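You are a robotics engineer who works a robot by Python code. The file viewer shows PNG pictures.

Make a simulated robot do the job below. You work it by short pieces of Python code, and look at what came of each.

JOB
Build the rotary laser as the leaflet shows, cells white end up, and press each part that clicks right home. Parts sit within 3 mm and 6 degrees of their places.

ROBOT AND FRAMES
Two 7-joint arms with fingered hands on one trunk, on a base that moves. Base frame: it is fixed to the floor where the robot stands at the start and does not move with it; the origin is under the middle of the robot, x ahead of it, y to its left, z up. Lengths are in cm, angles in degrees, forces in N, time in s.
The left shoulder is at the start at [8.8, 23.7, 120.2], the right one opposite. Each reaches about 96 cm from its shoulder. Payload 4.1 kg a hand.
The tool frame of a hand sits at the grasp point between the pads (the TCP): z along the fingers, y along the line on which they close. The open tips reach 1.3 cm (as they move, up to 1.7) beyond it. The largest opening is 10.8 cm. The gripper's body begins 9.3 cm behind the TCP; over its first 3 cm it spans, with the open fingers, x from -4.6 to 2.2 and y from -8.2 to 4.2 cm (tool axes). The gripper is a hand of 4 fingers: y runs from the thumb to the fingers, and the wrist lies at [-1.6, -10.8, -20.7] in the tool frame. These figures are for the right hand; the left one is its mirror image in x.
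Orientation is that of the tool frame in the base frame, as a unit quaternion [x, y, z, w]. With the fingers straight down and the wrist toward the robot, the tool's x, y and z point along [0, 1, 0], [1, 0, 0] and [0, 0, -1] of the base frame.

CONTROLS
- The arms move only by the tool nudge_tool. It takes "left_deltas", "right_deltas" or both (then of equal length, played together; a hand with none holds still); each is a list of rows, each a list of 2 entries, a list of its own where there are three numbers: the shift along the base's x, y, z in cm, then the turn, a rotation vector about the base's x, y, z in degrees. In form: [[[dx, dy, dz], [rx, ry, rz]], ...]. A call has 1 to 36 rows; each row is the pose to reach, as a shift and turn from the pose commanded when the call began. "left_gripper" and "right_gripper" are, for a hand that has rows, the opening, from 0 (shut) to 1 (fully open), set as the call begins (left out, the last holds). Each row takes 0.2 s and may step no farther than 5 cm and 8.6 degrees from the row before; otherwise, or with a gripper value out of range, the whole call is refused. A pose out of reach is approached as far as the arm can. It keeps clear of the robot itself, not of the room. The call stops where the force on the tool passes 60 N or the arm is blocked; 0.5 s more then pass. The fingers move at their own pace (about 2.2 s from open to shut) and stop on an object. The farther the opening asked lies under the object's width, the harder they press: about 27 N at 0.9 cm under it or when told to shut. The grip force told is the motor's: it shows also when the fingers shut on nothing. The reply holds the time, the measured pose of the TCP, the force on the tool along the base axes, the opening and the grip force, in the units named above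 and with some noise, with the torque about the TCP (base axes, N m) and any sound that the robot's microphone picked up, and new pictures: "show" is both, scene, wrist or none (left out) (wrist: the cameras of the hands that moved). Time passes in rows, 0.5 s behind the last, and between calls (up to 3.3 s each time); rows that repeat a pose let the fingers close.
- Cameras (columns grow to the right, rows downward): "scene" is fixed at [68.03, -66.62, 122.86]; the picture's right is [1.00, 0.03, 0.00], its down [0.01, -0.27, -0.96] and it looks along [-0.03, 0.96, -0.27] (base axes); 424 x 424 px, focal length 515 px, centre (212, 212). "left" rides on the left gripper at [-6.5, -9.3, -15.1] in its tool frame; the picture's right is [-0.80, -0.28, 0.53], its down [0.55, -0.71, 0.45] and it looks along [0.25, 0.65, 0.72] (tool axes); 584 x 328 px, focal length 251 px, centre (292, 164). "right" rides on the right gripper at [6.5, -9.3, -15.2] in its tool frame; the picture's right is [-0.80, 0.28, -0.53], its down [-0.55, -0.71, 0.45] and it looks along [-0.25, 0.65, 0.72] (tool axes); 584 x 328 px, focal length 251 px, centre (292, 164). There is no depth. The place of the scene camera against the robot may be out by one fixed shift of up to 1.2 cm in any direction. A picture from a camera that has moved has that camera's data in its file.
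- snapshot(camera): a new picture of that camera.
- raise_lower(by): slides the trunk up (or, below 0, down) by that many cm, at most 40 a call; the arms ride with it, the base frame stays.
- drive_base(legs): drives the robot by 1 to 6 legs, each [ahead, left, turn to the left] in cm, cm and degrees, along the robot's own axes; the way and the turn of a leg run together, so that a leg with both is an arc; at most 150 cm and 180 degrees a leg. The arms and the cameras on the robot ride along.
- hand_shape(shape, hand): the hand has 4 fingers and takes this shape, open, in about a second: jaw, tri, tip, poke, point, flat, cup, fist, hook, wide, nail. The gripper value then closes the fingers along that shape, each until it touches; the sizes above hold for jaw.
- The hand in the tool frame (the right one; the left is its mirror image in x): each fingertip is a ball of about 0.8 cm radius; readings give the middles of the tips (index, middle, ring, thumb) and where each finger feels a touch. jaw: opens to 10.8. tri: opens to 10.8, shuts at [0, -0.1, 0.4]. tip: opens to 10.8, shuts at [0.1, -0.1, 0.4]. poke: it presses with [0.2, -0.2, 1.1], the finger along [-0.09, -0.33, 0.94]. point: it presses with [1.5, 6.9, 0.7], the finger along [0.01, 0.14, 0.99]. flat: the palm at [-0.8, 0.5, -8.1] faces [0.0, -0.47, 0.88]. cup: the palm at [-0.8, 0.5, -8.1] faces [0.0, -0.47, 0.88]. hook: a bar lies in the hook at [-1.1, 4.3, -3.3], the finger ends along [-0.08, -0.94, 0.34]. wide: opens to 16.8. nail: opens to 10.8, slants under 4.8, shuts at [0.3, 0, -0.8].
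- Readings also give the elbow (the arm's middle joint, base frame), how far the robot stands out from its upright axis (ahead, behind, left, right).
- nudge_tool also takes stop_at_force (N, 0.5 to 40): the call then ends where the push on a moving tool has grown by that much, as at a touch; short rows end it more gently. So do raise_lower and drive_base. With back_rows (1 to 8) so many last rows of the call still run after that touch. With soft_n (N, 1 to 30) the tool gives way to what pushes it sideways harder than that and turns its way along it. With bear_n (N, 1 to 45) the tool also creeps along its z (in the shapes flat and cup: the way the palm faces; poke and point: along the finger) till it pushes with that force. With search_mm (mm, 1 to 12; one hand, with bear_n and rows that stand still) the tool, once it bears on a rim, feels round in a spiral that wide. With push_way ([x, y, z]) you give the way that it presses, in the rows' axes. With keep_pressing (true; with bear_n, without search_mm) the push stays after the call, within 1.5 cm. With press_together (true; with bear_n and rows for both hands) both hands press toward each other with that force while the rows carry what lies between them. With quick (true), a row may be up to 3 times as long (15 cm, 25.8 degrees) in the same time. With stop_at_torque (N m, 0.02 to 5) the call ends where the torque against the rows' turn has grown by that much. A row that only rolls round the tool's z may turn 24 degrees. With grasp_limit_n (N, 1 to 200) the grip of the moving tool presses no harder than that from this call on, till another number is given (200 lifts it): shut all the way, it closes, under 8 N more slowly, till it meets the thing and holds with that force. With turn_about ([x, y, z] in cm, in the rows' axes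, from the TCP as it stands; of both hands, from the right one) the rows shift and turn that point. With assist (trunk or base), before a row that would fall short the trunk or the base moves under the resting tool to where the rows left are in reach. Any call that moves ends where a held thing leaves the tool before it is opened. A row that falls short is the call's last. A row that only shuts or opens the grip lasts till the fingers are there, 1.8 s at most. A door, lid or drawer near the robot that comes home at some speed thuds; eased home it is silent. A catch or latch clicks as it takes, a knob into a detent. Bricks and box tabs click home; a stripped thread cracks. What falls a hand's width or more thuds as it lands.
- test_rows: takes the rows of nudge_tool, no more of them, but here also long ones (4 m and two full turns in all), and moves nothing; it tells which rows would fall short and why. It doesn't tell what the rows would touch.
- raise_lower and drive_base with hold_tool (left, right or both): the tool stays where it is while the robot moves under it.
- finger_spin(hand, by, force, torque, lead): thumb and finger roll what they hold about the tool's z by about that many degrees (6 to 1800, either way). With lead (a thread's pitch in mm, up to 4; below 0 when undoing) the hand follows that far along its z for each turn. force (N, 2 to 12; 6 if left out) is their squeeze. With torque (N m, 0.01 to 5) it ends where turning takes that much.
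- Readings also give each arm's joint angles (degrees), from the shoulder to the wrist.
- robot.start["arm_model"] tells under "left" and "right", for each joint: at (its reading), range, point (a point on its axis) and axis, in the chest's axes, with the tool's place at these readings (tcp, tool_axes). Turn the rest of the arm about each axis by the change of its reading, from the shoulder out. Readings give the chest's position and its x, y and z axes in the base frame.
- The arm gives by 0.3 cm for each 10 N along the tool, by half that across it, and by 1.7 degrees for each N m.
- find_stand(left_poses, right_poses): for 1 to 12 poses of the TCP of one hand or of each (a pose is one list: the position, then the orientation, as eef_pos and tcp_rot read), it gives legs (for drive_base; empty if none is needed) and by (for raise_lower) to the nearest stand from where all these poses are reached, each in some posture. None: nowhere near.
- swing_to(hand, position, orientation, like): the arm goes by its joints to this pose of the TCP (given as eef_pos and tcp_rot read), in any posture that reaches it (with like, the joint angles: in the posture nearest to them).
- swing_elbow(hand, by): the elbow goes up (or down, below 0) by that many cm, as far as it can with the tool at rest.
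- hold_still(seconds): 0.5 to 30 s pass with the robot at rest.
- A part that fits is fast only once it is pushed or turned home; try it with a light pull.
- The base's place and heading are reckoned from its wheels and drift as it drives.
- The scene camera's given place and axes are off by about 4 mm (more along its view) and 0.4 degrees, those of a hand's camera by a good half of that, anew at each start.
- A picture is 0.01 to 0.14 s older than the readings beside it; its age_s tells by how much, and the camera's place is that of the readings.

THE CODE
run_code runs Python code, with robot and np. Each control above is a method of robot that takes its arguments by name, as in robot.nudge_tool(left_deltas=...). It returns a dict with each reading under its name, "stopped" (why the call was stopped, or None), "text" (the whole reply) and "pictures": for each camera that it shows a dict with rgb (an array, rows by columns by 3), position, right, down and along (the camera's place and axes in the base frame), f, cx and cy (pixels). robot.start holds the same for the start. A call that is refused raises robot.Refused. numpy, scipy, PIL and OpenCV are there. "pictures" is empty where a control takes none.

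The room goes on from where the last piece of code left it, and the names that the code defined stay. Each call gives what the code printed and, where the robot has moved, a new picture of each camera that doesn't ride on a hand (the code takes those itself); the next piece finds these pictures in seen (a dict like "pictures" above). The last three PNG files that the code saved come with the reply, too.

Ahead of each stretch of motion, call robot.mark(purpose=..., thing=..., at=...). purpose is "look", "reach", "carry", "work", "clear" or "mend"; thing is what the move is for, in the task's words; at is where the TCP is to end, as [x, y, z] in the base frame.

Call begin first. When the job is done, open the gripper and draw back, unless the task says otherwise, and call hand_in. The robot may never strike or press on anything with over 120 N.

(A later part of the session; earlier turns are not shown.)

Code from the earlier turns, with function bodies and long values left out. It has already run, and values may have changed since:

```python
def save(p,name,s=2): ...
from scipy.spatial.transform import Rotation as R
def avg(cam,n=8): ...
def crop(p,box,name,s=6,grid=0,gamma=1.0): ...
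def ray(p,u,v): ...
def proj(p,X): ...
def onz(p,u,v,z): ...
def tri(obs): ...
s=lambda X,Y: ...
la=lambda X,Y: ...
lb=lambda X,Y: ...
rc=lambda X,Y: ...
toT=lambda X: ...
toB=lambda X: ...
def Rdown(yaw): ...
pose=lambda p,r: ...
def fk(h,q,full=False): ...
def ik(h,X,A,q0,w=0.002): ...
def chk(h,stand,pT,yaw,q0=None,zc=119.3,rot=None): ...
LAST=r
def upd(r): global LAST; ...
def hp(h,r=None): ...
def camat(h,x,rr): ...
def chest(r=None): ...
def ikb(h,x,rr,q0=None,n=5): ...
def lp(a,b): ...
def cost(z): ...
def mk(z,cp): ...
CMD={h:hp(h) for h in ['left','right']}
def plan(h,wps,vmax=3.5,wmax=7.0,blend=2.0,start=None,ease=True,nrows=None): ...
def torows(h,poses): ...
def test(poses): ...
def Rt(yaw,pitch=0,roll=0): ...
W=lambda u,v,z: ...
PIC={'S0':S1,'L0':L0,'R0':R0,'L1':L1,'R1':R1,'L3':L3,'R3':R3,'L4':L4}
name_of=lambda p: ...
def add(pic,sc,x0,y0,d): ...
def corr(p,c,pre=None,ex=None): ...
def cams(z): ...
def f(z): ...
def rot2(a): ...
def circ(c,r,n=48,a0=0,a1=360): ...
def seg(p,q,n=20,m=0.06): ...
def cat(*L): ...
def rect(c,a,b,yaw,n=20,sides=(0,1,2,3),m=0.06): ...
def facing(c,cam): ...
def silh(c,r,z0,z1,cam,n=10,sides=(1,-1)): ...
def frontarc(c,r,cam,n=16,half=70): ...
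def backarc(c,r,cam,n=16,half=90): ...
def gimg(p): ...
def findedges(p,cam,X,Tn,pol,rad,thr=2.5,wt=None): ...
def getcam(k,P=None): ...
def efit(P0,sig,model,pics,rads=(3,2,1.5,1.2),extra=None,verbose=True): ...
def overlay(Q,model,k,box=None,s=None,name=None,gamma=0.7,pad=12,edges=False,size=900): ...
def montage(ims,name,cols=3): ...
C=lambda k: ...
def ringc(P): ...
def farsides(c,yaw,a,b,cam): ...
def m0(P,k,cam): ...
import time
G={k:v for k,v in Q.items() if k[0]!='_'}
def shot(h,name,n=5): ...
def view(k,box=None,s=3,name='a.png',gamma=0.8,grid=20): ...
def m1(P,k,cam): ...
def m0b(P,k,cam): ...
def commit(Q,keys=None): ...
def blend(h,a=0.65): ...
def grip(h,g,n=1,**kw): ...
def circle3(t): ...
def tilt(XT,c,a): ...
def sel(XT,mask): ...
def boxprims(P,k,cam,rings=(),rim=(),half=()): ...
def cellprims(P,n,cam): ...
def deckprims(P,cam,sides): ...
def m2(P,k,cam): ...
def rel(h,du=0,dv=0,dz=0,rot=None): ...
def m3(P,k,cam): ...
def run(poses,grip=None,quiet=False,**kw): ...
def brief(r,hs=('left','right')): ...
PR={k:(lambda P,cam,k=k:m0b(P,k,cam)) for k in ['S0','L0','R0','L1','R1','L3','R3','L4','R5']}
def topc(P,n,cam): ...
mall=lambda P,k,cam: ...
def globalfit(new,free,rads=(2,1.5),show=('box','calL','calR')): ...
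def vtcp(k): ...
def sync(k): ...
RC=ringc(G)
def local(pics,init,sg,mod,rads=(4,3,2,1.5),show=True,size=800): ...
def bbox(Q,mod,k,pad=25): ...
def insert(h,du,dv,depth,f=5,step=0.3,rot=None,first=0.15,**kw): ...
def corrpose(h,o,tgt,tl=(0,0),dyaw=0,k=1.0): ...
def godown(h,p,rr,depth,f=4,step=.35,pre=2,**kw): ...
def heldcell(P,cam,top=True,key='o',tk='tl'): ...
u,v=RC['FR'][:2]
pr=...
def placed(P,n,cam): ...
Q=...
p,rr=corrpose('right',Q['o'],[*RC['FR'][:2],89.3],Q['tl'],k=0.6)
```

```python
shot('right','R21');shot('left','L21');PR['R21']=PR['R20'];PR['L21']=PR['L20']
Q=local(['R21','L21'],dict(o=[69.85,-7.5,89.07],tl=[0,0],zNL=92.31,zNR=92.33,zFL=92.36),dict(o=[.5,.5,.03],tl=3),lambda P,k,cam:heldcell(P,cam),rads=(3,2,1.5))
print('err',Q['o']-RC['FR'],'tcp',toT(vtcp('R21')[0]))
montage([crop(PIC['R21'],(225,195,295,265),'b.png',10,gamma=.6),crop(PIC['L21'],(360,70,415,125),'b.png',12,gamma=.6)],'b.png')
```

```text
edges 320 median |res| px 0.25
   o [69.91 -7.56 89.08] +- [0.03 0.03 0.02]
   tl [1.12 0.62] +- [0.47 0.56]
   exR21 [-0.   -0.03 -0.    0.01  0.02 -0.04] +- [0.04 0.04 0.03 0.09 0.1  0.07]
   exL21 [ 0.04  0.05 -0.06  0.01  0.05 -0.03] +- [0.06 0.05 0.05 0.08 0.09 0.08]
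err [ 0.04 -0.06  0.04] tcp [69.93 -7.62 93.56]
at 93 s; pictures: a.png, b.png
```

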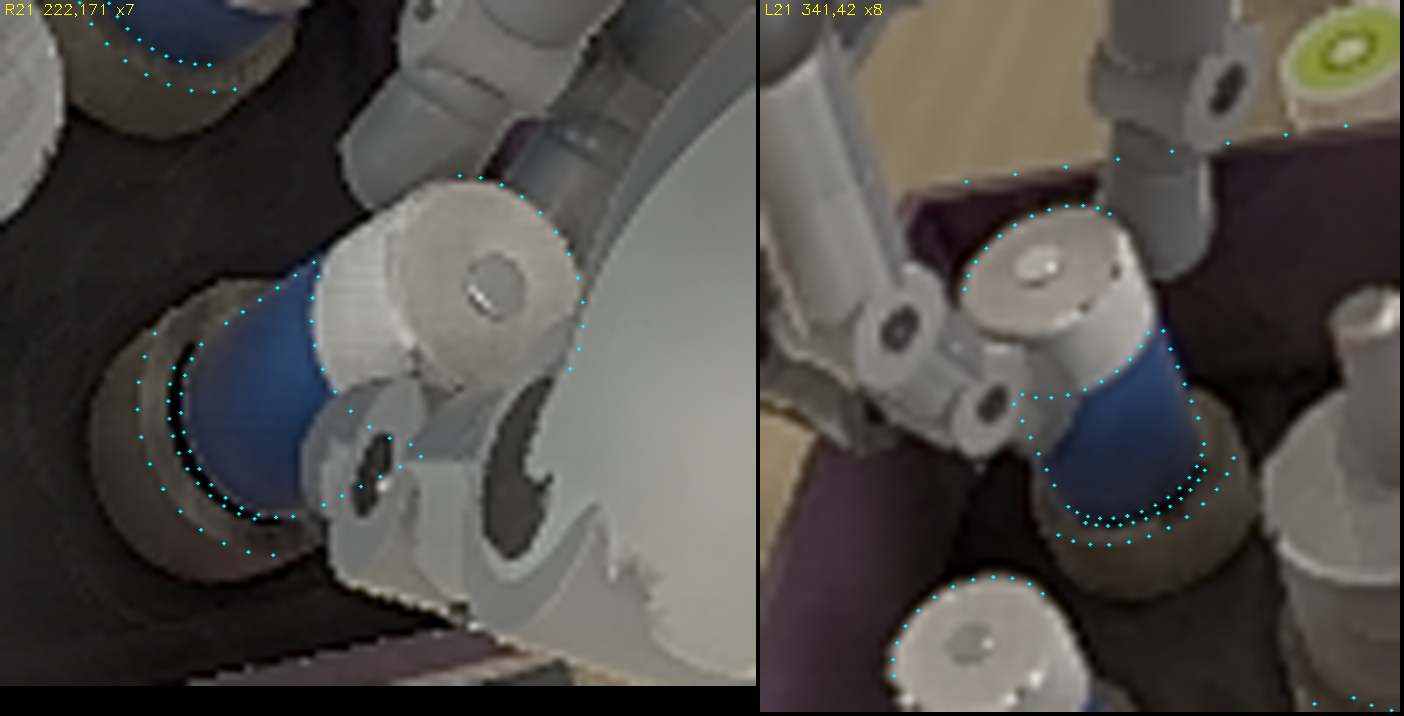

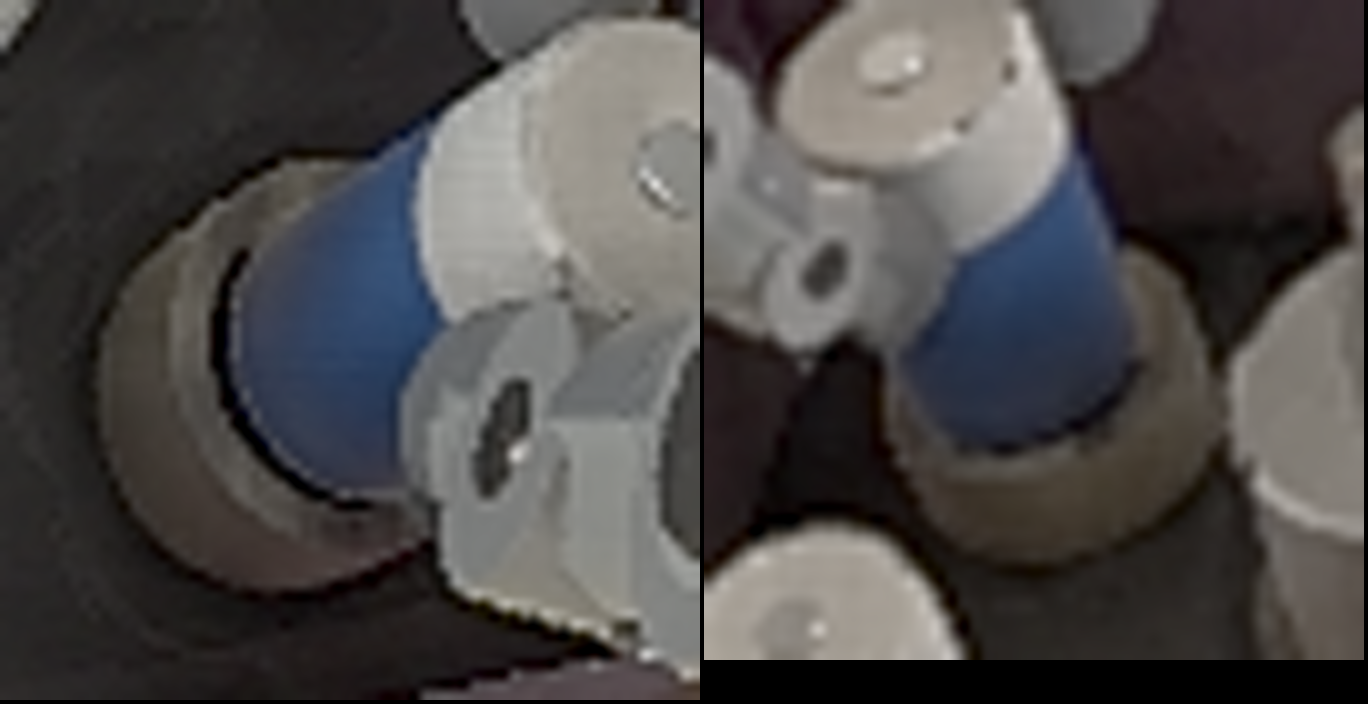

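```python
insert('right',-.08,.06,1.35,f=4,step=.25,first=-0.03)
```

```text
t=94.0 right T[69.53 -7.49 93.5 ] cmd[69.53 -7.49 93.5 ] yaw 55.1 z[ 0.02  0.01 -1.  ] F[-0.29 -0.42 -1.1 ] tq[-0.02  0.02 -0.01] gap 1.93 gf 9.9 q[72, 38, -88, 96, -124, 36, -148] el[ 59. -47. 128.]
  > right_touch: [[0.75, 1.08, 0.3], [-0.81, 1.23, 0.33], -, [-0.13, -1.22, 0.23]]
  > stopped in row 4 (right hand): the force on the tool changed by as much as was asked; the commanded pose now lies on the row's line, as far along as the tool got
at 94 s; pictures: scene
```

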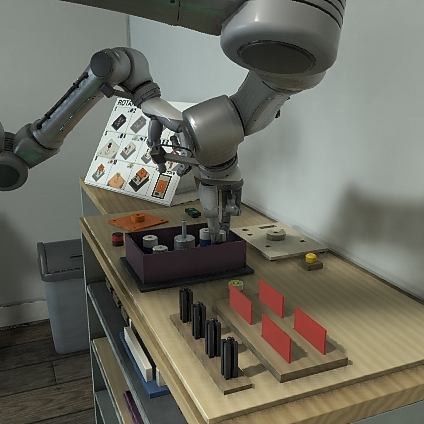

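```python
shot('right','R22');shot('left','L22');PR['R22']=PR['R20'];PR['L22']=PR['L20']
Q=local(['R22','L22'],dict(o=[69.85,-7.5,89.07],tl=[0,0],zNL=92.31,zNR=92.33,zFL=92.36),dict(o=[.5,.5,.1],tl=3),lambda P,k,cam:heldcell(P,cam),rads=(3,2,1.5),show=False)
print('err',Q['o']-RC['FR'],'tcp',toT(vtcp('R22')[0]))
montage([crop(PIC['R22'],(225,195,295,265),'b.png',10,gamma=.6),crop(PIC['L22'],(360,70,415,125),'b.png',12,gamma=.6)],'b.png')
```

```text
edges 319 median |res| px 0.26
   o [69.84 -7.48 89.03] +- [0.03 0.03 0.04]
   tl [-0.42  1.55] +- [0.49 0.65]
   exR22 [-0.01  0.01  0.02 -0.03  0.01 -0.03] +- [0.04 0.04 0.03 0.09 0.1  0.08]
   exL22 [ 0.03  0.06 -0.07  0.04  0.06 -0.01] +- [0.06 0.05 0.05 0.08 0.09 0.08]
err [-0.03  0.02 -0.01] tcp [69.85 -7.46 93.42]
at 94 s; pictures: b.png
```

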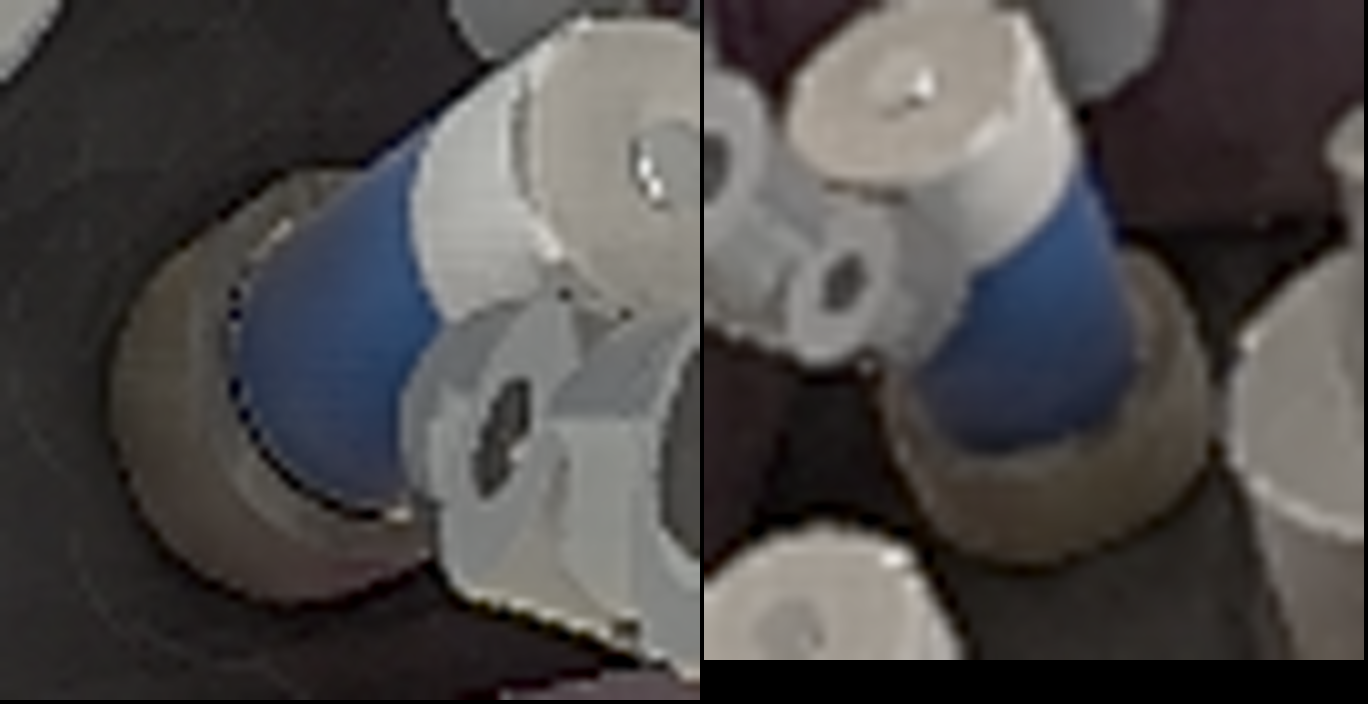

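```python
r=run({'right':[CMD['right']]*3},bear_n=7,search_mm=2,grasp_limit_n=15)
```

```text
t=112.3 right T[69.49 -7.66 92.03] cmd[69.49 -7.66 92.03] yaw 55.1 z[ 0.02  0.01 -1.  ] F[-0.39  0.61  1.8 ] tq[ 0.03 -0.03 -0.02] gap 1.85 gf 15.3 q[71, 37, -89, 95, -126, 35, -147] el[ 59. -47. 127.]
  > right_mean force: [-0.29, -1.01, 3.61]
  > right_touch: [[0.59, 1.13, 0.43], [-0.71, 1.19, 0.35], -, [-0.12, -1.18, 0.33]]
  > the right tool went since the first touch: [-0.01, -0.11, 0.0]
at 112 s; pictures: scene
```

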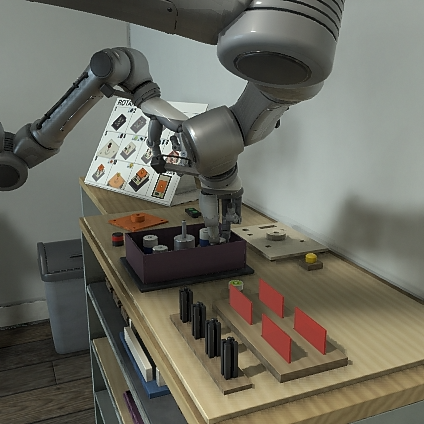

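```python
robot.mark(purpose="clear",thing="the last cell",at=W(70,-24,103).tolist())
grip('right',0.26,n=2)
c0=toT(CMD['right'][0])
pr=plan('right',[(W(c0[0],c0[1],97.5),Rt(55),2.5),(W(70,-24,103),Rt(40))],vmax=4.4,blend=2.2)
pl=[CMD['left']]*3+plan('left',[(W(85.4,1.5,97),Rt(-78)),(W(86.39,0.56,92.3),Rt(-80),1.6)],vmax=4,blend=2.2)
test({'right':pr,'left':pl})
tgt=plan('left',[(W(86.4,.56,89),Rt(-80)),(W(86,.56,99.5),Rt(-80)),(W(64.35,-4.5,99.5),Rt(10)),(W(64.35,-4.5,94),Rt(10))],start=pl[-1],vmax=5,wmax=8.5,ease=False)
test({'left':pl[3:]+tgt})
```

```text
t=114.0 right T[69.62 -7.57 91.99] cmd[69.49 -7.66 92.03] yaw 55.1 z[ 0.02  0.01 -1.  ] F[-0.96  3.49  2.8 ] tq[-0.09  0.06 -0.03] gap 2.8 gf 0.1 q[71, 37, -89, 95, -126, 35, -147] el[ 58. -47. 127.]
  > right_mean force: [-0.04, 1.83, 1.02]
  > right_touch: [-, [-1.55, 4.42, -0.86], -, [-0.52, -3.44, -1.0]]
14 rows: every row is in reach
left fingertips at the last pose, as now bent (base frame): [[79.1, 33.4, 91.8], [80.7, 34.5, 91.8], [80.4, 38.0, 98.2], [77.4, 37.8, 91.9]]
right fingertips at the last pose, as now bent (base frame): [[73.9, 8.9, 102.4], [75.5, 8.2, 102.3], [76.0, 5.0, 109.9], [72.9, 4.7, 102.5]]
26 rows: every row is in reach
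left fingertips at the last pose, as now bent (base frame): [[63.0, 22.7, 93.5], [62.0, 24.3, 93.5], [58.4, 24.1, 99.9], [58.6, 21.1, 93.6]]
at 114 s; pictures: scene
```

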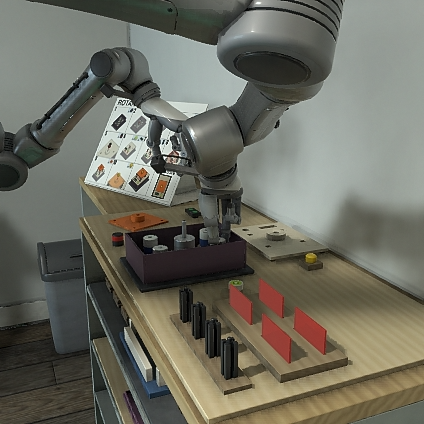

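```python
robot.mark(purpose="reach",thing="the deck",at=W(86.39,.56,89.1).tolist())
run({'right':pr,'left':pl},grip={'left':0.48})
shot('right','R23');shot('left','L23');view('R23');view('L23',name='b.png')
```

```text
t=118.0 right T[ 69.85 -23.93 102.63] cmd[ 70. -24. 103.] yaw 40.1 z[ 0.    0.01 -1.  ] F[-0.15 -0.59  0.3 ] tq[-0.01  0.01  0.  ] gap 2.7 gf 0.2 q[75, 64, -86, 112, -117, 39, -143] el[ 51. -61. 136.]
t=118.0 left T[86.57  0.75 92.1 ] cmd[86.39  0.56 92.3 ] yaw -80.2 z[-0.  0. -1.] F[ 0.66  0.25 -0.2 ] tq[-0.01 -0.02  0.  ] gap 5.07 gf 0.1 q[45, 19, -24, 70, 64, -80, -51] el[ 53.  21. 111.]
at 118 s; pictures: scene, a.png, b.png
```

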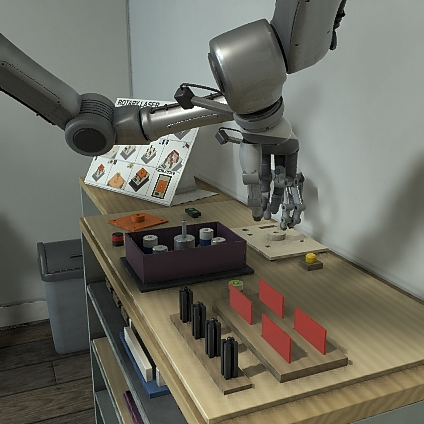

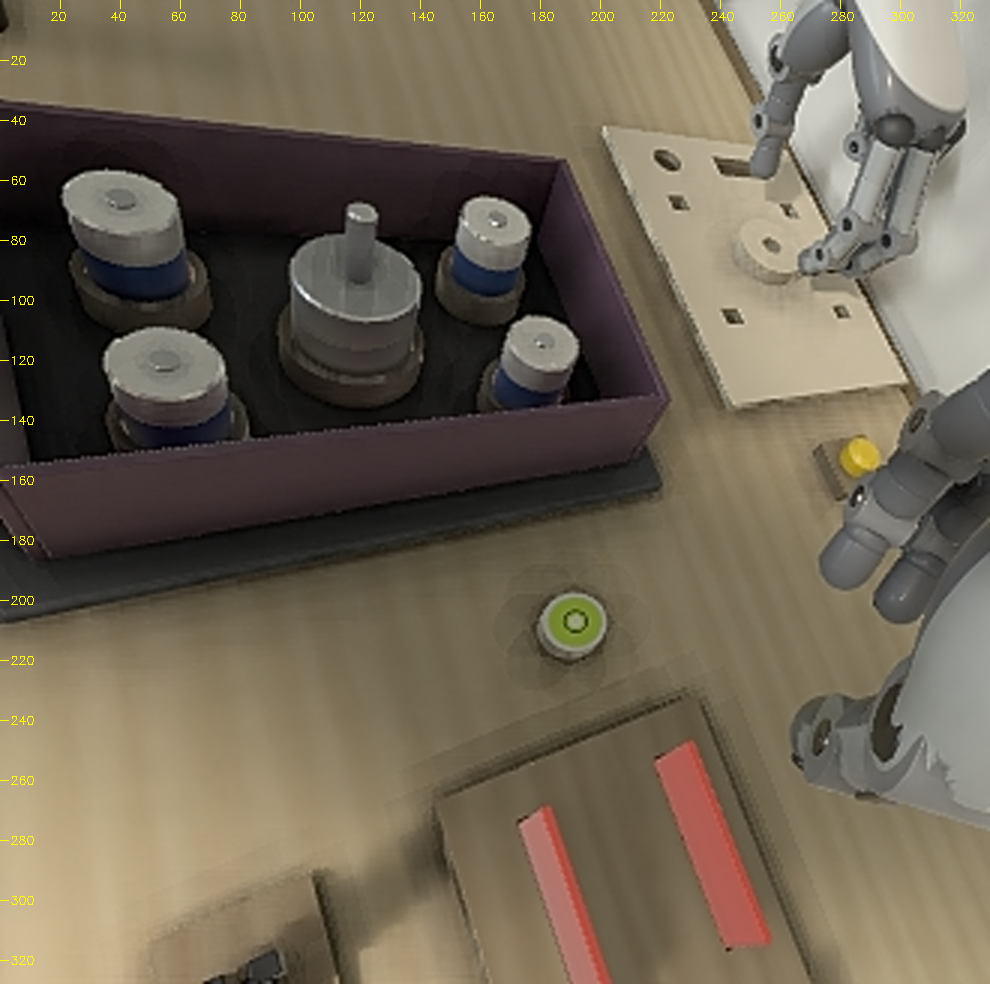

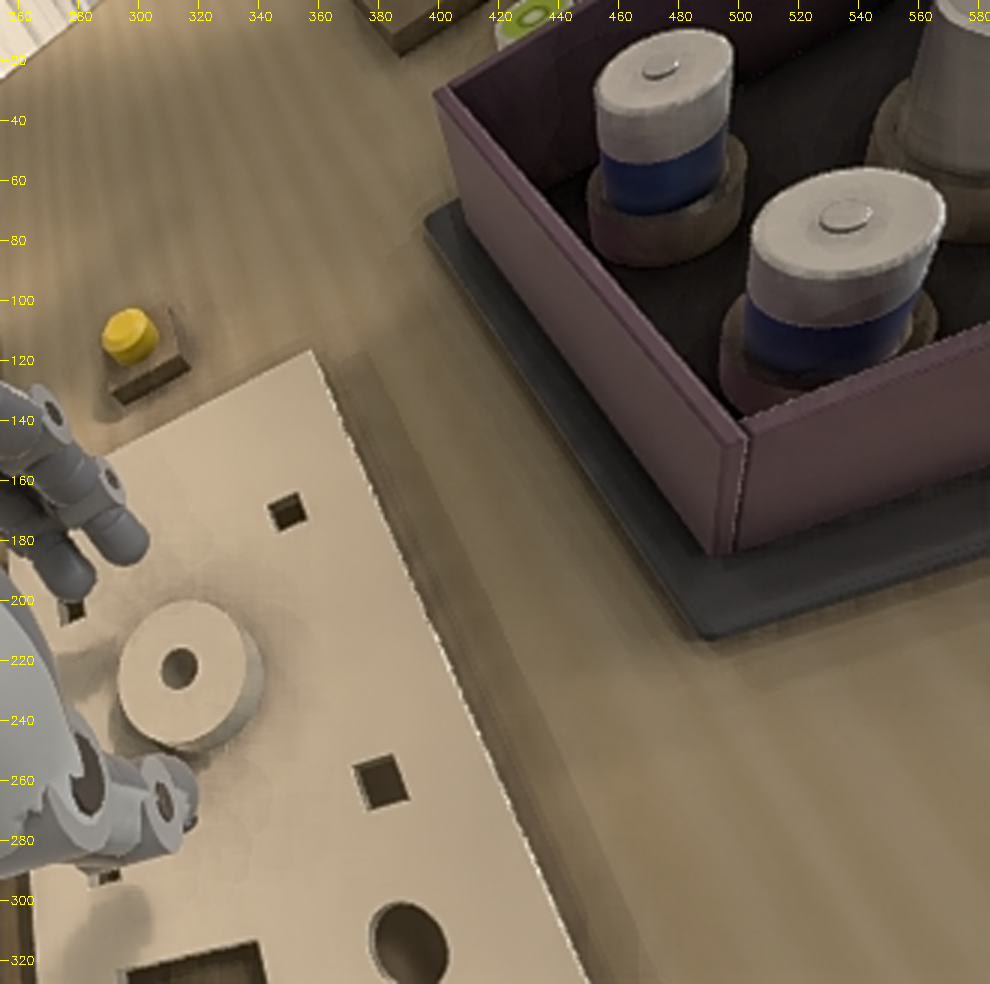

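```python
PR['R23']=lambda P,cam:boxprims(P,'R23',cam,[],(0,1),['C','NL','FL'])+deckprims(P,cam,(1,))+[('lev',circ([*P['lev'],P['ldim'][1]],P['ldim'][0],16),-1,(0,0,-1))]
PR['L23']=lambda P,cam:boxprims(P,'L23',cam,[],(3,),['FR'])+deckprims(P,cam,(3,))+[('hub',backarc([*P['deck'][:2],P['ddim'][4]],P['ddim'][3],cam,16,70),1)]
Q=local(['R23','L23'],{},{},lambda P,k,cam:[],show=False)
dc=np.array([*G['deck'][:2],0])
todeck=lambda X:rot2(90-G['deck'][2])@(toT(X)-dc)
for nm,k,X,Y,x0 in [('sq','L23',288,511,254),('sq','L23',381,783,254),('lev','L23',409,945,254),('k','R15',752,190,0),('k','R15',775,207,0),('k','R15',738,252,0),('k','R15',714,235,0),('sq','R15',822,244,0),('sq','R15',955,348,0)]:
    print(nm,todeck(onz(C(k),x0+X/3,Y/3,87.81)))
```

```text
edges 201 median |res| px 0.12
   exR23 [-0.06 -0.06 -0.02  0.02 -0.05  0.03] +- [0.05 0.05 0.05 0.06 0.08 0.07]
   exL23 [ 0.12  0.09 -0.07 -0.06  0.1   0.06] +- [0.04 0.04 0.04 0.1  0.1  0.07]
sq [ 4.06 -4.05 87.81]
sq [-4.   -4.   87.81]
lev [-7.28 -3.42 87.81]
k [-7.91  4.08 87.81]
k [-6.68  4.13 87.81]
k [-6.72 -0.   87.81]
k [-7.88 -0.05 87.81]
sq [-4.04  4.1  87.81]
sq [ 3.99  4.06 87.81]
at 118 s; pictures: none, as the robot has not moved
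```

```python
G.update(dh=np.array([4.04,0.9]),dl=np.array([-7.3,-3.43,0.85]),dk=np.array([-7.3,2.04,1.22,4.15]))
def xf(XT,c,yaw,tl=(0,0)):
    M=R.from_rotvec(np.radians([-tl[1],tl[0],0])).as_matrix()@rot2(yaw)
    return XT[0]@M.T+np.array(c,float),XT[1]@M.T
SQ={'FR':(1,-1),'FL':(1,1),'NR':(-1,-1),'NL':(-1,1)}
def deckfeat(P,cam,c,yaw,tl=(0,0),sq=(),lev=False,key=False,sides=(),hub=False,hole=False,near=True):
    """features of the deck top; c = centre of the top face. Only the hole edges nearest the camera are used (they are crisp)."""
    L=[];cl=rot2(-yaw)@(toT(cam['position'])-np.array(c,float));dd=P['ddim']
    def ns(o): 
        d=cl-o;return [0 if d[0]>0 else 2,1 if d[1]>0 else 3] if near else [0,1,2,3]
    for n in sq:
        o=np.array([SQ[n][0]*P['dh'][0],SQ[n][1]*P['dh'][0],0]);L.append(('sq',xf(rect(o,P['dh'][1],P['dh'][1],0,4,ns(o),m=.22),c,yaw,tl),-1))
    if lev:
        o=np.array([*P['dl'][:2],0]);a=np.degrees(np.arctan2(*(cl-o)[1::-1]));L.append(('dl',xf(circ(o,P['dl'][2],12,a-90,a+90),c,yaw,tl),-1))
    if key:
        o=np.array([*P['dk'][:2],0]);L.append(('dk',xf(rect(o,P['dk'][2],P['dk'][3],0,6,ns(o),m=.18),c,yaw,tl),-1))
    if sides:L.append(('de',xf(rect([0,0,0],dd[0],dd[1],0,18,sides),c,yaw,tl),1))
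    hz=dd[4]-dd[2];a=np.degrees(np.arctan2(cl[1],cl[0]))
    if hole:L.append(('hh',xf(circ([0,0,hz],dd[5],12),c,yaw,tl),-1))
    if hub:L.append(('hb',xf(circ([0,0,hz],dd[3],14,a-60,a+60),c,yaw,tl),1))
    return L
def ondeck(P,cam,**kw): return deckfeat(P,cam,[*P['deck'][:2],P['ddim'][2]],P['deck'][2]-90,**kw)
def addpr(k,f):
    g=PR.get(k);PR[k]=(lambda P,cam:g(P,cam)+f(P,cam)) if g else f
allsq=('FR','FL','NR','NL')
for k in ['L1','R1','L4','R7','R10','R15']: addpr(k,lambda P,cam:ondeck(P,cam,sq=allsq,lev=True,key=True))
addpr('L23',lambda P,cam:ondeck(P,cam,sq=('FR','NR'),lev=True,key=True))
addpr('R23',lambda P,cam:ondeck(P,cam,sq=('FR','NR','FL'),lev=True))
addpr('R9',lambda P,cam:ondeck(P,cam,sq=('FR','FL')));addpr('R3',lambda P,cam:ondeck(P,cam,sq=allsq,lev=True))
addpr('R19',lambda P,cam:ondeck(P,cam,sq=('FL',)))
PR['R18']=lambda P,cam:topc(P,'C',cam)+ondeck(P,cam,sq=('FL',),sides=(0,1))
for k in ['R11','L11','R12','L12','R16','L16','R17','L17','R21','L21','R22','L22','L15','L20']:PR.pop(k,None)
t0=time.time()
Q=globalfit(['R18'],['box','bdim','ring','rr','deck','ddim','cA','cB','cC','cD','cell','zt','mot','lev','ldim','dh','dl','dk']);print(time.time()-t0)
montage([overlay(Q,mall,'L23'),overlay(Q,mall,'R15')],'a.png')
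```

```text
edges 4462 median |res| px 0.12
   calS [ 0.18  0.03 -0.26 -0.11  0.32  0.36] +- [0.19 0.13 0.21 0.07 0.11 0.08]
   calL [ 0.12 -0.08  0.    0.07 -0.05 -0.02] +- [0.06 0.06 0.05 0.07 0.07 0.07]
   calR [ 0.03  0.09 -0.   -0.04  0.03 -0.01] +- [0.05 0.05 0.04 0.06 0.06 0.06]
   pre [ 0.01 -0.28 -0.13] +- [0.08 0.08 0.1 ]
   exL0 [ 0.06  0.02  0.   -0.02  0.03  0.02] +- [0.07 0.07 0.06 0.08 0.07 0.08]
   exR0 [ 0.   -0.06 -0.01  0.07  0.    0.05] +- [0.07 0.07 0.07 0.08 0.08 0.08]
   exL1 [-0.01 -0.02  0.01  0.04  0.02 -0.03] +- [0.06 0.06 0.06 0.06 0.07 0.06]
   exR1 [-0.05 -0.06  0.07  0.06 -0.02  0.  ] +- [0.06 0.06 0.05 0.05 0.06 0.05]
   exL3 [-0.03 -0.05 -0.01  0.05 -0.02 -0.06] +- [0.07 0.06 0.07 0.09 0.08 0.09]
   exR3 [ 0.02  0.06 -0.09 -0.04 -0.04 -0.03] +- [0.05 0.04 0.04 0.06 0.06 0.05]
   exL4 [ 0.01 -0.03  0.01  0.05 -0.07  0.02] +- [0.05 0.05 0.04 0.06 0.06 0.06]
   exR5 [ 0.12 -0.01  0.09 -0.03  0.09 -0.08] +- [0.04 0.04 0.04 0.07 0.08 0.06]
   exR7 [ 0.03  0.05  0.01  0.   -0.02  0.01] +- [0.04 0.04 0.03 0.06 0.07 0.06]
   exL7 [-0.02 -0.07 -0.01 -0.02 -0.01 -0.07] +- [0.05 0.05 0.04 0.06 0.07 0.06]
   exR9 [-0.04 -0.04  0.01  0.01 -0.02  0.01] +- [0.04 0.04 0.04 0.08 0.08 0.06]
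   exL9 [-0.06  0.02  0.02 -0.06 -0.05 -0.  ] +- [0.04 0.04 0.04 0.06 0.07 0.06]
   exR10 [-0.05  0.03  0.02  0.01 -0.   -0.02] +- [0.04 0.04 0.03 0.05 0.07 0.06]
   exL10 [ 0.06  0.06 -0.01 -0.01  0.03  0.02] +- [0.05 0.05 0.05 0.08 0.09 0.08]
   exR13 [ 0.07  0.01 -0.08  0.01  0.05 -0.  ] +- [0.05 0.04 0.05 0.08 0.08 0.08]
   exL13 [ 0.01 -0.01  0.01  0.01  0.02  0.03] +- [0.05 0.05 0.06 0.07 0.07 0.07]
   exR14 [ 0.04  0.06 -0.01 -0.05  0.04  0.04] +- [0.05 0.05 0.05 0.09 0.09 0.07]
   exR15 [-0.02  0.06  0.04 -0.06  0.01 -0.01] +- [0.04 0.05 0.04 0.07 0.07 0.07]
   exR19 [-0.   -0.   -0.08 -0.02 -0.01  0.01] +- [0.05 0.05 0.05 0.09 0.09 0.08]
   exR20 [-0.02 -0.01  0.08  0.02 -0.   -0.03] +- [0.05 0.05 0.04 0.08 0.09 0.07]
   exR23 [-0.07 -0.05 -0.04  0.02 -0.06  0.03] +- [0.05 0.05 0.05 0.06 0.07 0.06]
   exL23 [ 0.02  0.06 -0.02 -0.02  0.05  0.06] +- [0.05 0.05 0.05 0.09 0.09 0.07]
   exR18 [-0.01 -0.03 -0.01 -0.01  0.    0.02] +- [0.04 0.04 0.05 0.09 0.09 0.07]
   box [64.33 -4.59  0.  ] +- [0.05 0.05 0.07]
   bdim [19.02 12.98 92.56  0.4 ] +- [0.03 0.02 0.02 1.  ]
   ring [ 5.51  3.01  0.02 -0.02] +- [0.01 0.   0.01 0.01]
   rr [ 1.33  1.72  1.93  2.32 89.03] +- [0.   0.   0.01 0.01 0.02]
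   deck [86.39  0.44  0.04] +- [0.05 0.05 0.09]
   ddim [19.02 13.04 87.81  2.01 89.03  0.55] +- [0.03 0.04 0.03 0.01 0.03 0.01]
   cA [ 78.2  -38.55] +- [0.06 0.06]
   cB [ 81.47 -23.22] +- [0.05 0.05]
   cC [ 90.34 -17.17] +- [0.05 0.05]
   cD [76.55  7.22] +- [0.05 0.05]
   cell [ 1.25 91.46] +- [0.01 0.02]
   zt 86.72 +- 0.03
   mot [ 74.94 -31.62] +- [0.05 0.05]
   lev [ 68.62 -17.78] +- [0.05 0.05]
   ldim [ 0.95 88.12] +- [0.01 0.03]
   dh [4.   1.04] +- [0.01 0.02]
   dl [-7.31 -3.41  0.8 ] +- [0.02 0.02 0.02]
   dk [-7.3   2.06  1.43  4.14] +- [0.03 0.45 0.05 0.89]
23.49550747871399
at 118 s; pictures: a.png
```

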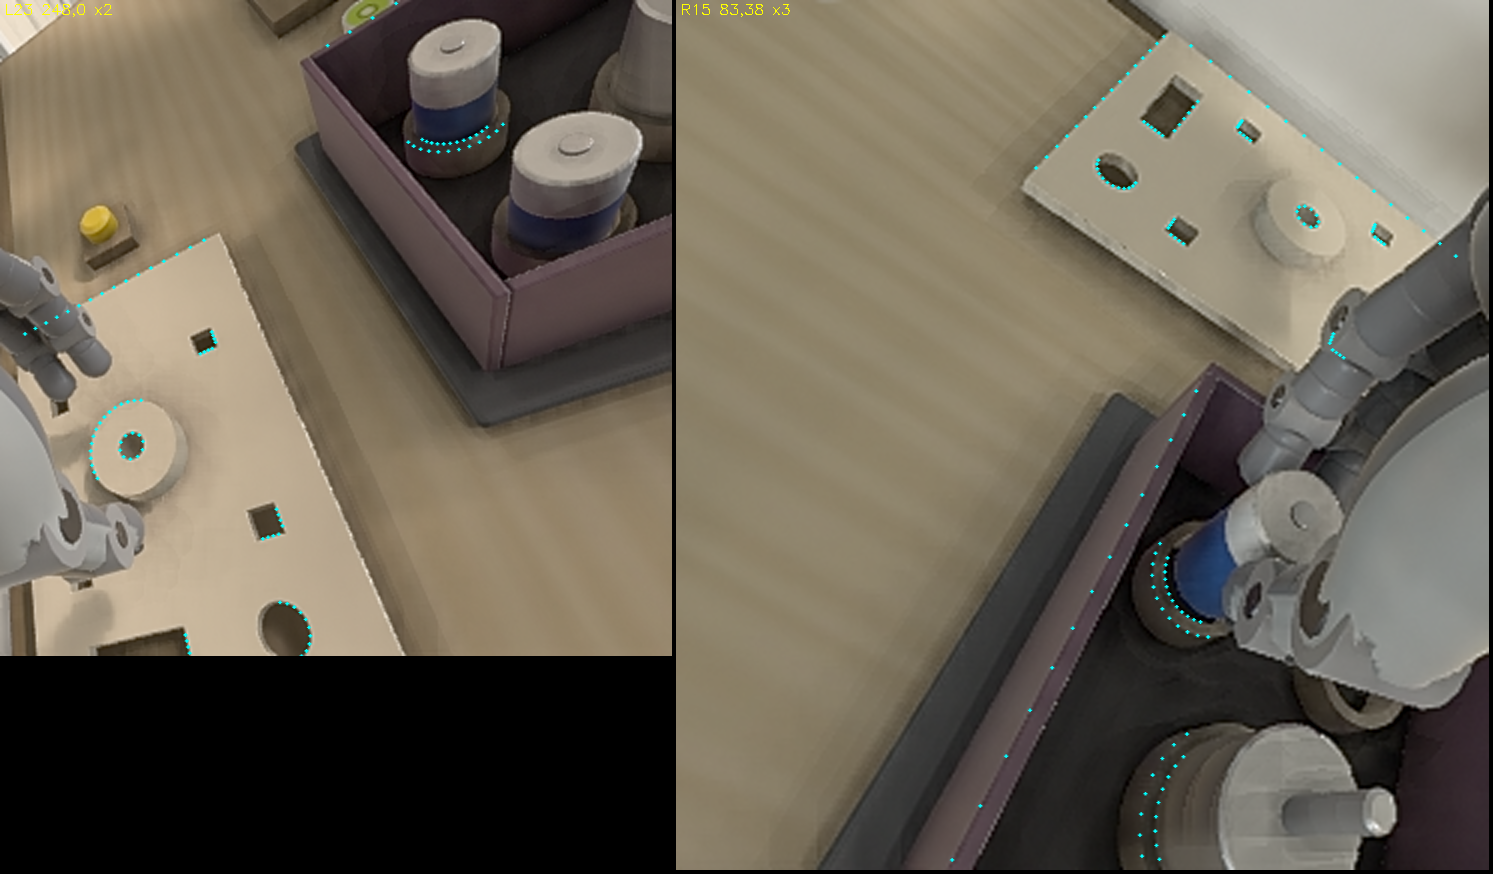

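```python
commit(Q);G['dk']=np.array([-7.3,2.03,1.35,4.14]);RC=ringc(G)
sync('L23')
run({'left':plan('left',[(W(*G['deck'][:2],89.1),Rt(-80))],vmax=1.1)},stop_at_force=4)
print(LAST['left_fingertips'],LAST.get('left_touch'))
shot('left','L24');PR['L24']=PR['L23'];Q=local(['L24'],{},{},lambda P,k,cam:[],show=False);print(toT(vtcp('L24')[0]))
```

```text
sync left [ 0.12  0.24 -0.15] [ 0.24  0.11 -0.14]
t=120.1 left T[86.34  0.3  89.41] cmd[86.34  0.3  89.41] yaw -80.0 z[ 0.   -0.01 -1.  ] F[-0.04 -1.08  1.2 ] tq[-0.03 -0.02  0.01] gap 5.17 gf 0.0 q[45, 18, -24, 66, 64, -77, -54] el[ 53.  20. 111.]
  > left_touch: [-, [1.41, 3.16, 1.31], -, [-0.11, -3.83, 1.33]]
  > stopped in row 5 (left hand): the force on the tool changed by as much as was asked; the commanded pose now lies on the row's line, as far along as the tool got
[[-0.92, 3.28, 0.34], [0.87, 3.42, 0.38], [2.7, -0.86, -5.98], [0.31, -3.37, 0.29]] [None, [1.41, 3.16, 1.31], None, [-0.11, -3.83, 1.33]]
edges 74 median |res| px 0.12
   exL24 [ 0.02  0.02 -0.01 -0.02  0.04 -0.04] +- [0.03 0.04 0.03 0.1  0.09 0.06]
[86.41  0.36 89.47]
at 120 s; pictures: scene
```

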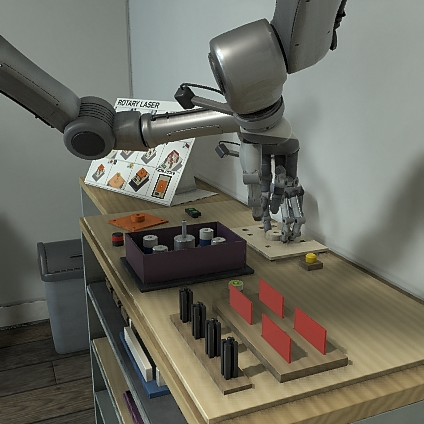

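```python
run({'left':[rel('left',0,.08,-.1)]*5},grip={'left':0.2},grasp_limit_n=22)
t=[p for p in LAST['left_touch'] if p];print(circle3(t) if len(t)==3 else t,LAST['left_fingertips'])
shot('left','L25');shot('right','R25');montage([view('L25',box=(254,100,454,328),s=4),view('R25',box=(190,30,330,150),s=7)],'a.png')
```

```text
t=121.6 left T[86.4   0.42 89.51] cmd[86.34  0.38 89.31] yaw -80.0 z[-0. -0. -1.] F[-1.   -0.76  2.4 ] tq[-0.02 -0.    0.04] gap 2.89 gf 22.3 q[45, 18, -24, 66, 64, -77, -54] el[ 53.  20. 111.]
  > left_mean force: [-0.38, -0.03, 3.08]
  > left_touch: [[-0.77, 1.76, 0.58], [0.95, 1.71, 0.47], -, [0.16, -1.99, 0.33]]
(array([ 0.04, -0.03]), np.float64(1.9639868208707785)) [[-1.03, 2.21, 0.36], [0.97, 2.11, 0.42], [2.69, -0.84, -6.63], [0.24, -2.53, 0.28]]
at 122 s; pictures: scene, a.png
```

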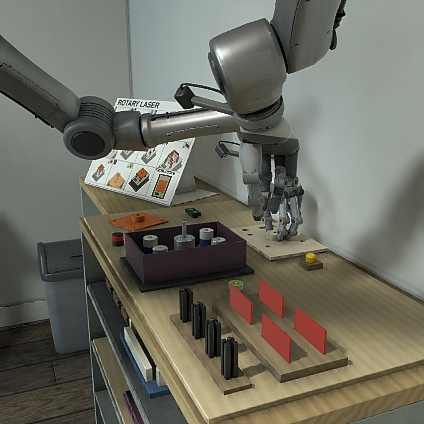

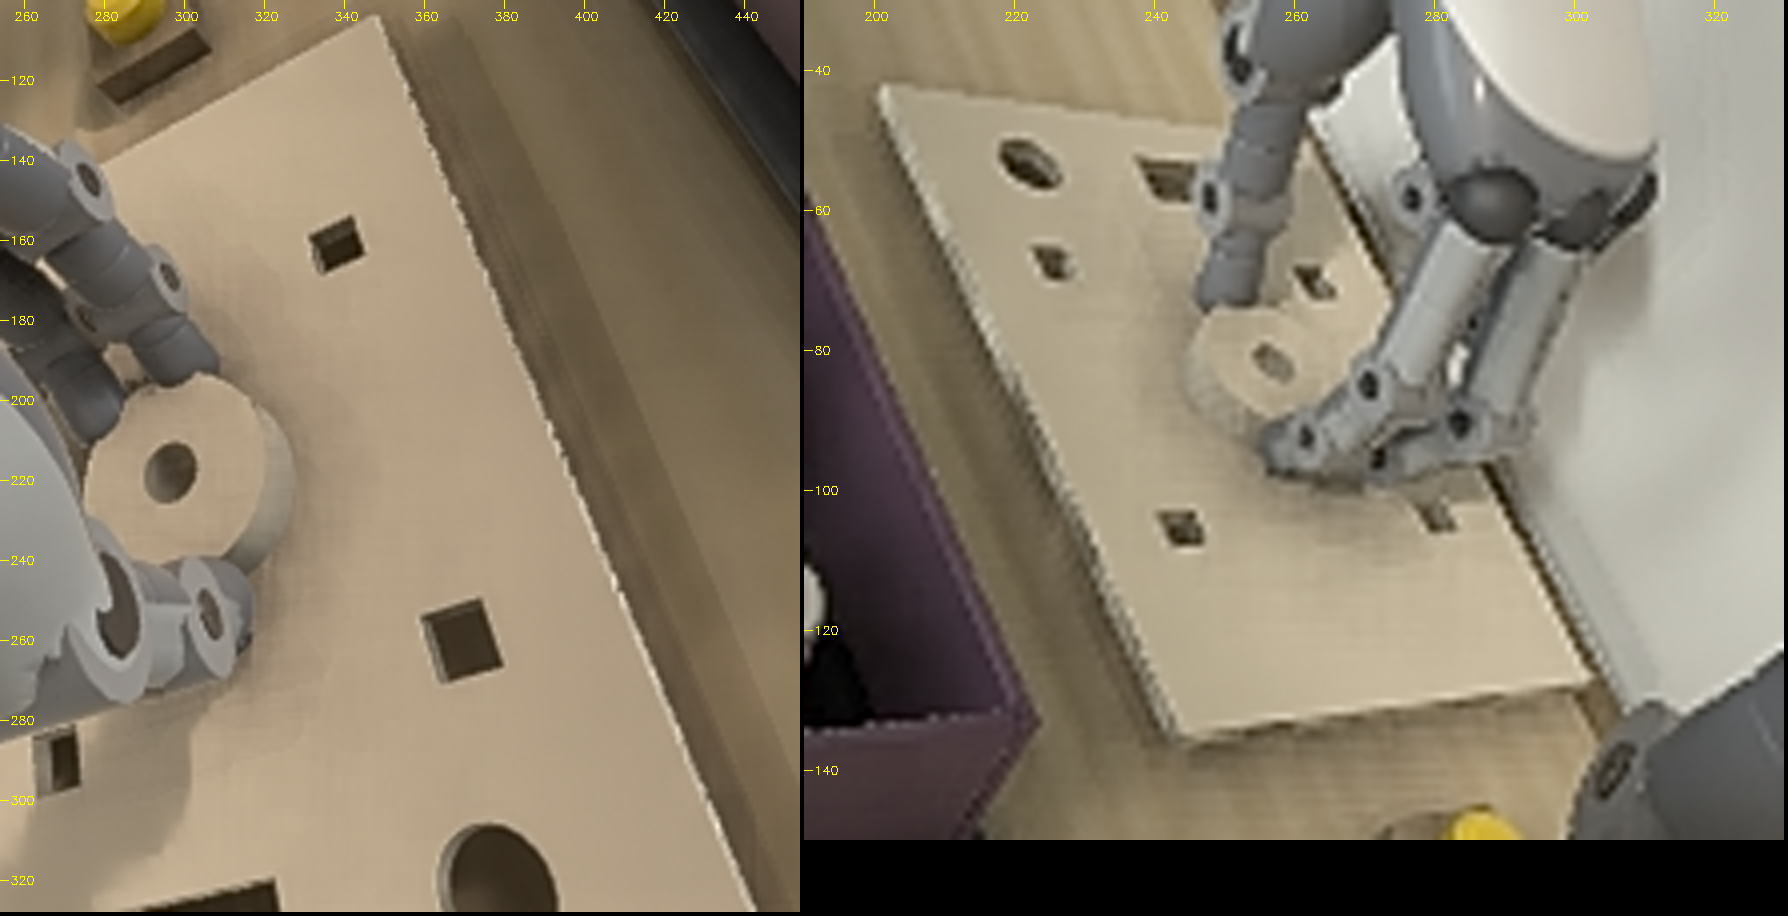

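```python
robot.mark(purpose="carry",thing="the deck",at=W(64.35,-4.6,94.6).tolist())
run({'left':[rel('left',0,0,z) for z in (.3,.7,1.2,1.7)]})
print(LAST['left_fingertips'])
shot('left','L26');shot('right','R26');PIC['S26']=avg('scene',5)
montage([view('L26',box=(254,100,454,328),s=3),view('R26',box=(190,30,330,150),s=5),view('S26',box=(220,190,340,270),s=6)],'a.png')
def mheld(P,k,cam):
    o=P['o'];
    if k[0]=='L':return deckfeat(P,cam,o,P['yw'],P['tl'],sq=('FR','NR'),lev=True,hole=True,sides=(3,))
    if k[0]=='R':return deckfeat(P,cam,o,P['yw'],P['tl'],sq=('FR','NR'),lev=True,sides=(2,))
PR['L26']=lambda P,cam:boxprims(P,'',cam,[],(3,),['FR']);PR['R26']=lambda P,cam:boxprims(P,'R23',cam,[],(0,1),['C','NL','FL'])
Q=local(['L26','R26'],dict(o=[86.39,.44,89.3],yw=-90.,tl=[0,0]),dict(o=.5,yw=2,tl=3),mheld,show=False)
```

```text
t=122.9 left T[86.43  0.5  90.9 ] cmd[86.34  0.38 91.01] yaw -79.9 z[-0.   -0.01 -1.  ] F[ 0.44 -0.74 -1.7 ] tq[ 0.01  0.05 -0.01] gap 3.0 gf 21.4 q[45, 19, -24, 68, 64, -78, -52] el[ 53.  21. 111.]
  > left_touch: [[-0.69, 1.9, 0.4], [0.78, 1.68, 0.42], -, [0.26, -2.04, 0.27]]
[[-1.03, 2.21, 0.36], [0.86, 2.2, 0.38], [2.75, -0.38, -7.06], [0.24, -2.53, 0.28]]
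edges 215 median |res| px 0.12
   o [86.44  0.52 89.48] +- [0.03 0.04 0.05]
   yw -90.71 +- 0.14
   tl [-0.46  0.01] +- [0.54 0.28]
   exL26 [ 0.05 -0.02 -0.01  0.01  0.03  0.01] +- [0.05 0.05 0.05 0.11 0.11 0.1 ]
   exR26 [-0.06 -0.06 -0.03  0.04 -0.06  0.03] +- [0.06 0.06 0.05 0.09 0.09 0.08]
at 123 s; pictures: scene
```

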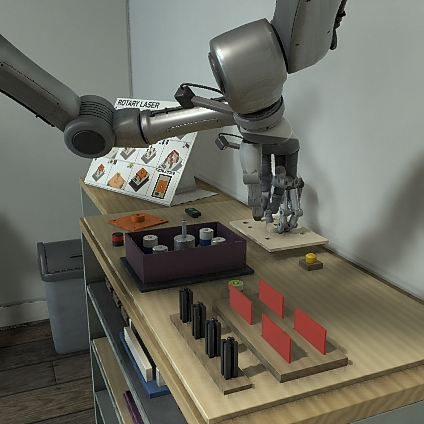

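```python
pl=plan('left',[(W(86.1,.4,96.5),Rt(-80),2.5),(W(82,-.5,99.8),Rt(-77),3),(W(64.33,-4.6,100),Rt(10.6)),(W(64.33,-4.6,98.6),Rt(10.6),0.9)],vmax=3.5,wmax=7,blend=2.5)
test({'left':pl})
run({'left':pl})
shot('left','L27');shot('right','R27');PIC['S27']=avg('scene',8)
view('L27');view('R27',name='b.png');view('S27',box=(105,180,275,300),s=7,name='c.png')
```

```text
21 rows: every row is in reach
left fingertips at the last pose, as now bent (base frame): [[63.0, 22.5, 98.2], [61.9, 24.1, 98.2], [58.6, 24.2, 105.7], [58.4, 20.8, 98.3]]
t=127.6 left T[64.29 -4.62 98.61] cmd[64.33 -4.6  98.6 ] yaw 10.6 z[ 0.  0. -1.] F[-0.28  0.35 -0.5 ] tq[-0.   -0.01  0.05] gap 2.9 gf 22.0 q[20, 11, -50, 124, -13, -112, 61] el[ 38.  17. 100.]
  > left_touch: [[-0.73, 1.8, 0.37], [0.83, 1.74, 0.4], -, [0.35, -2.02, 0.33]]
at 128 s; pictures: scene, a.png, b.png, c.png
```

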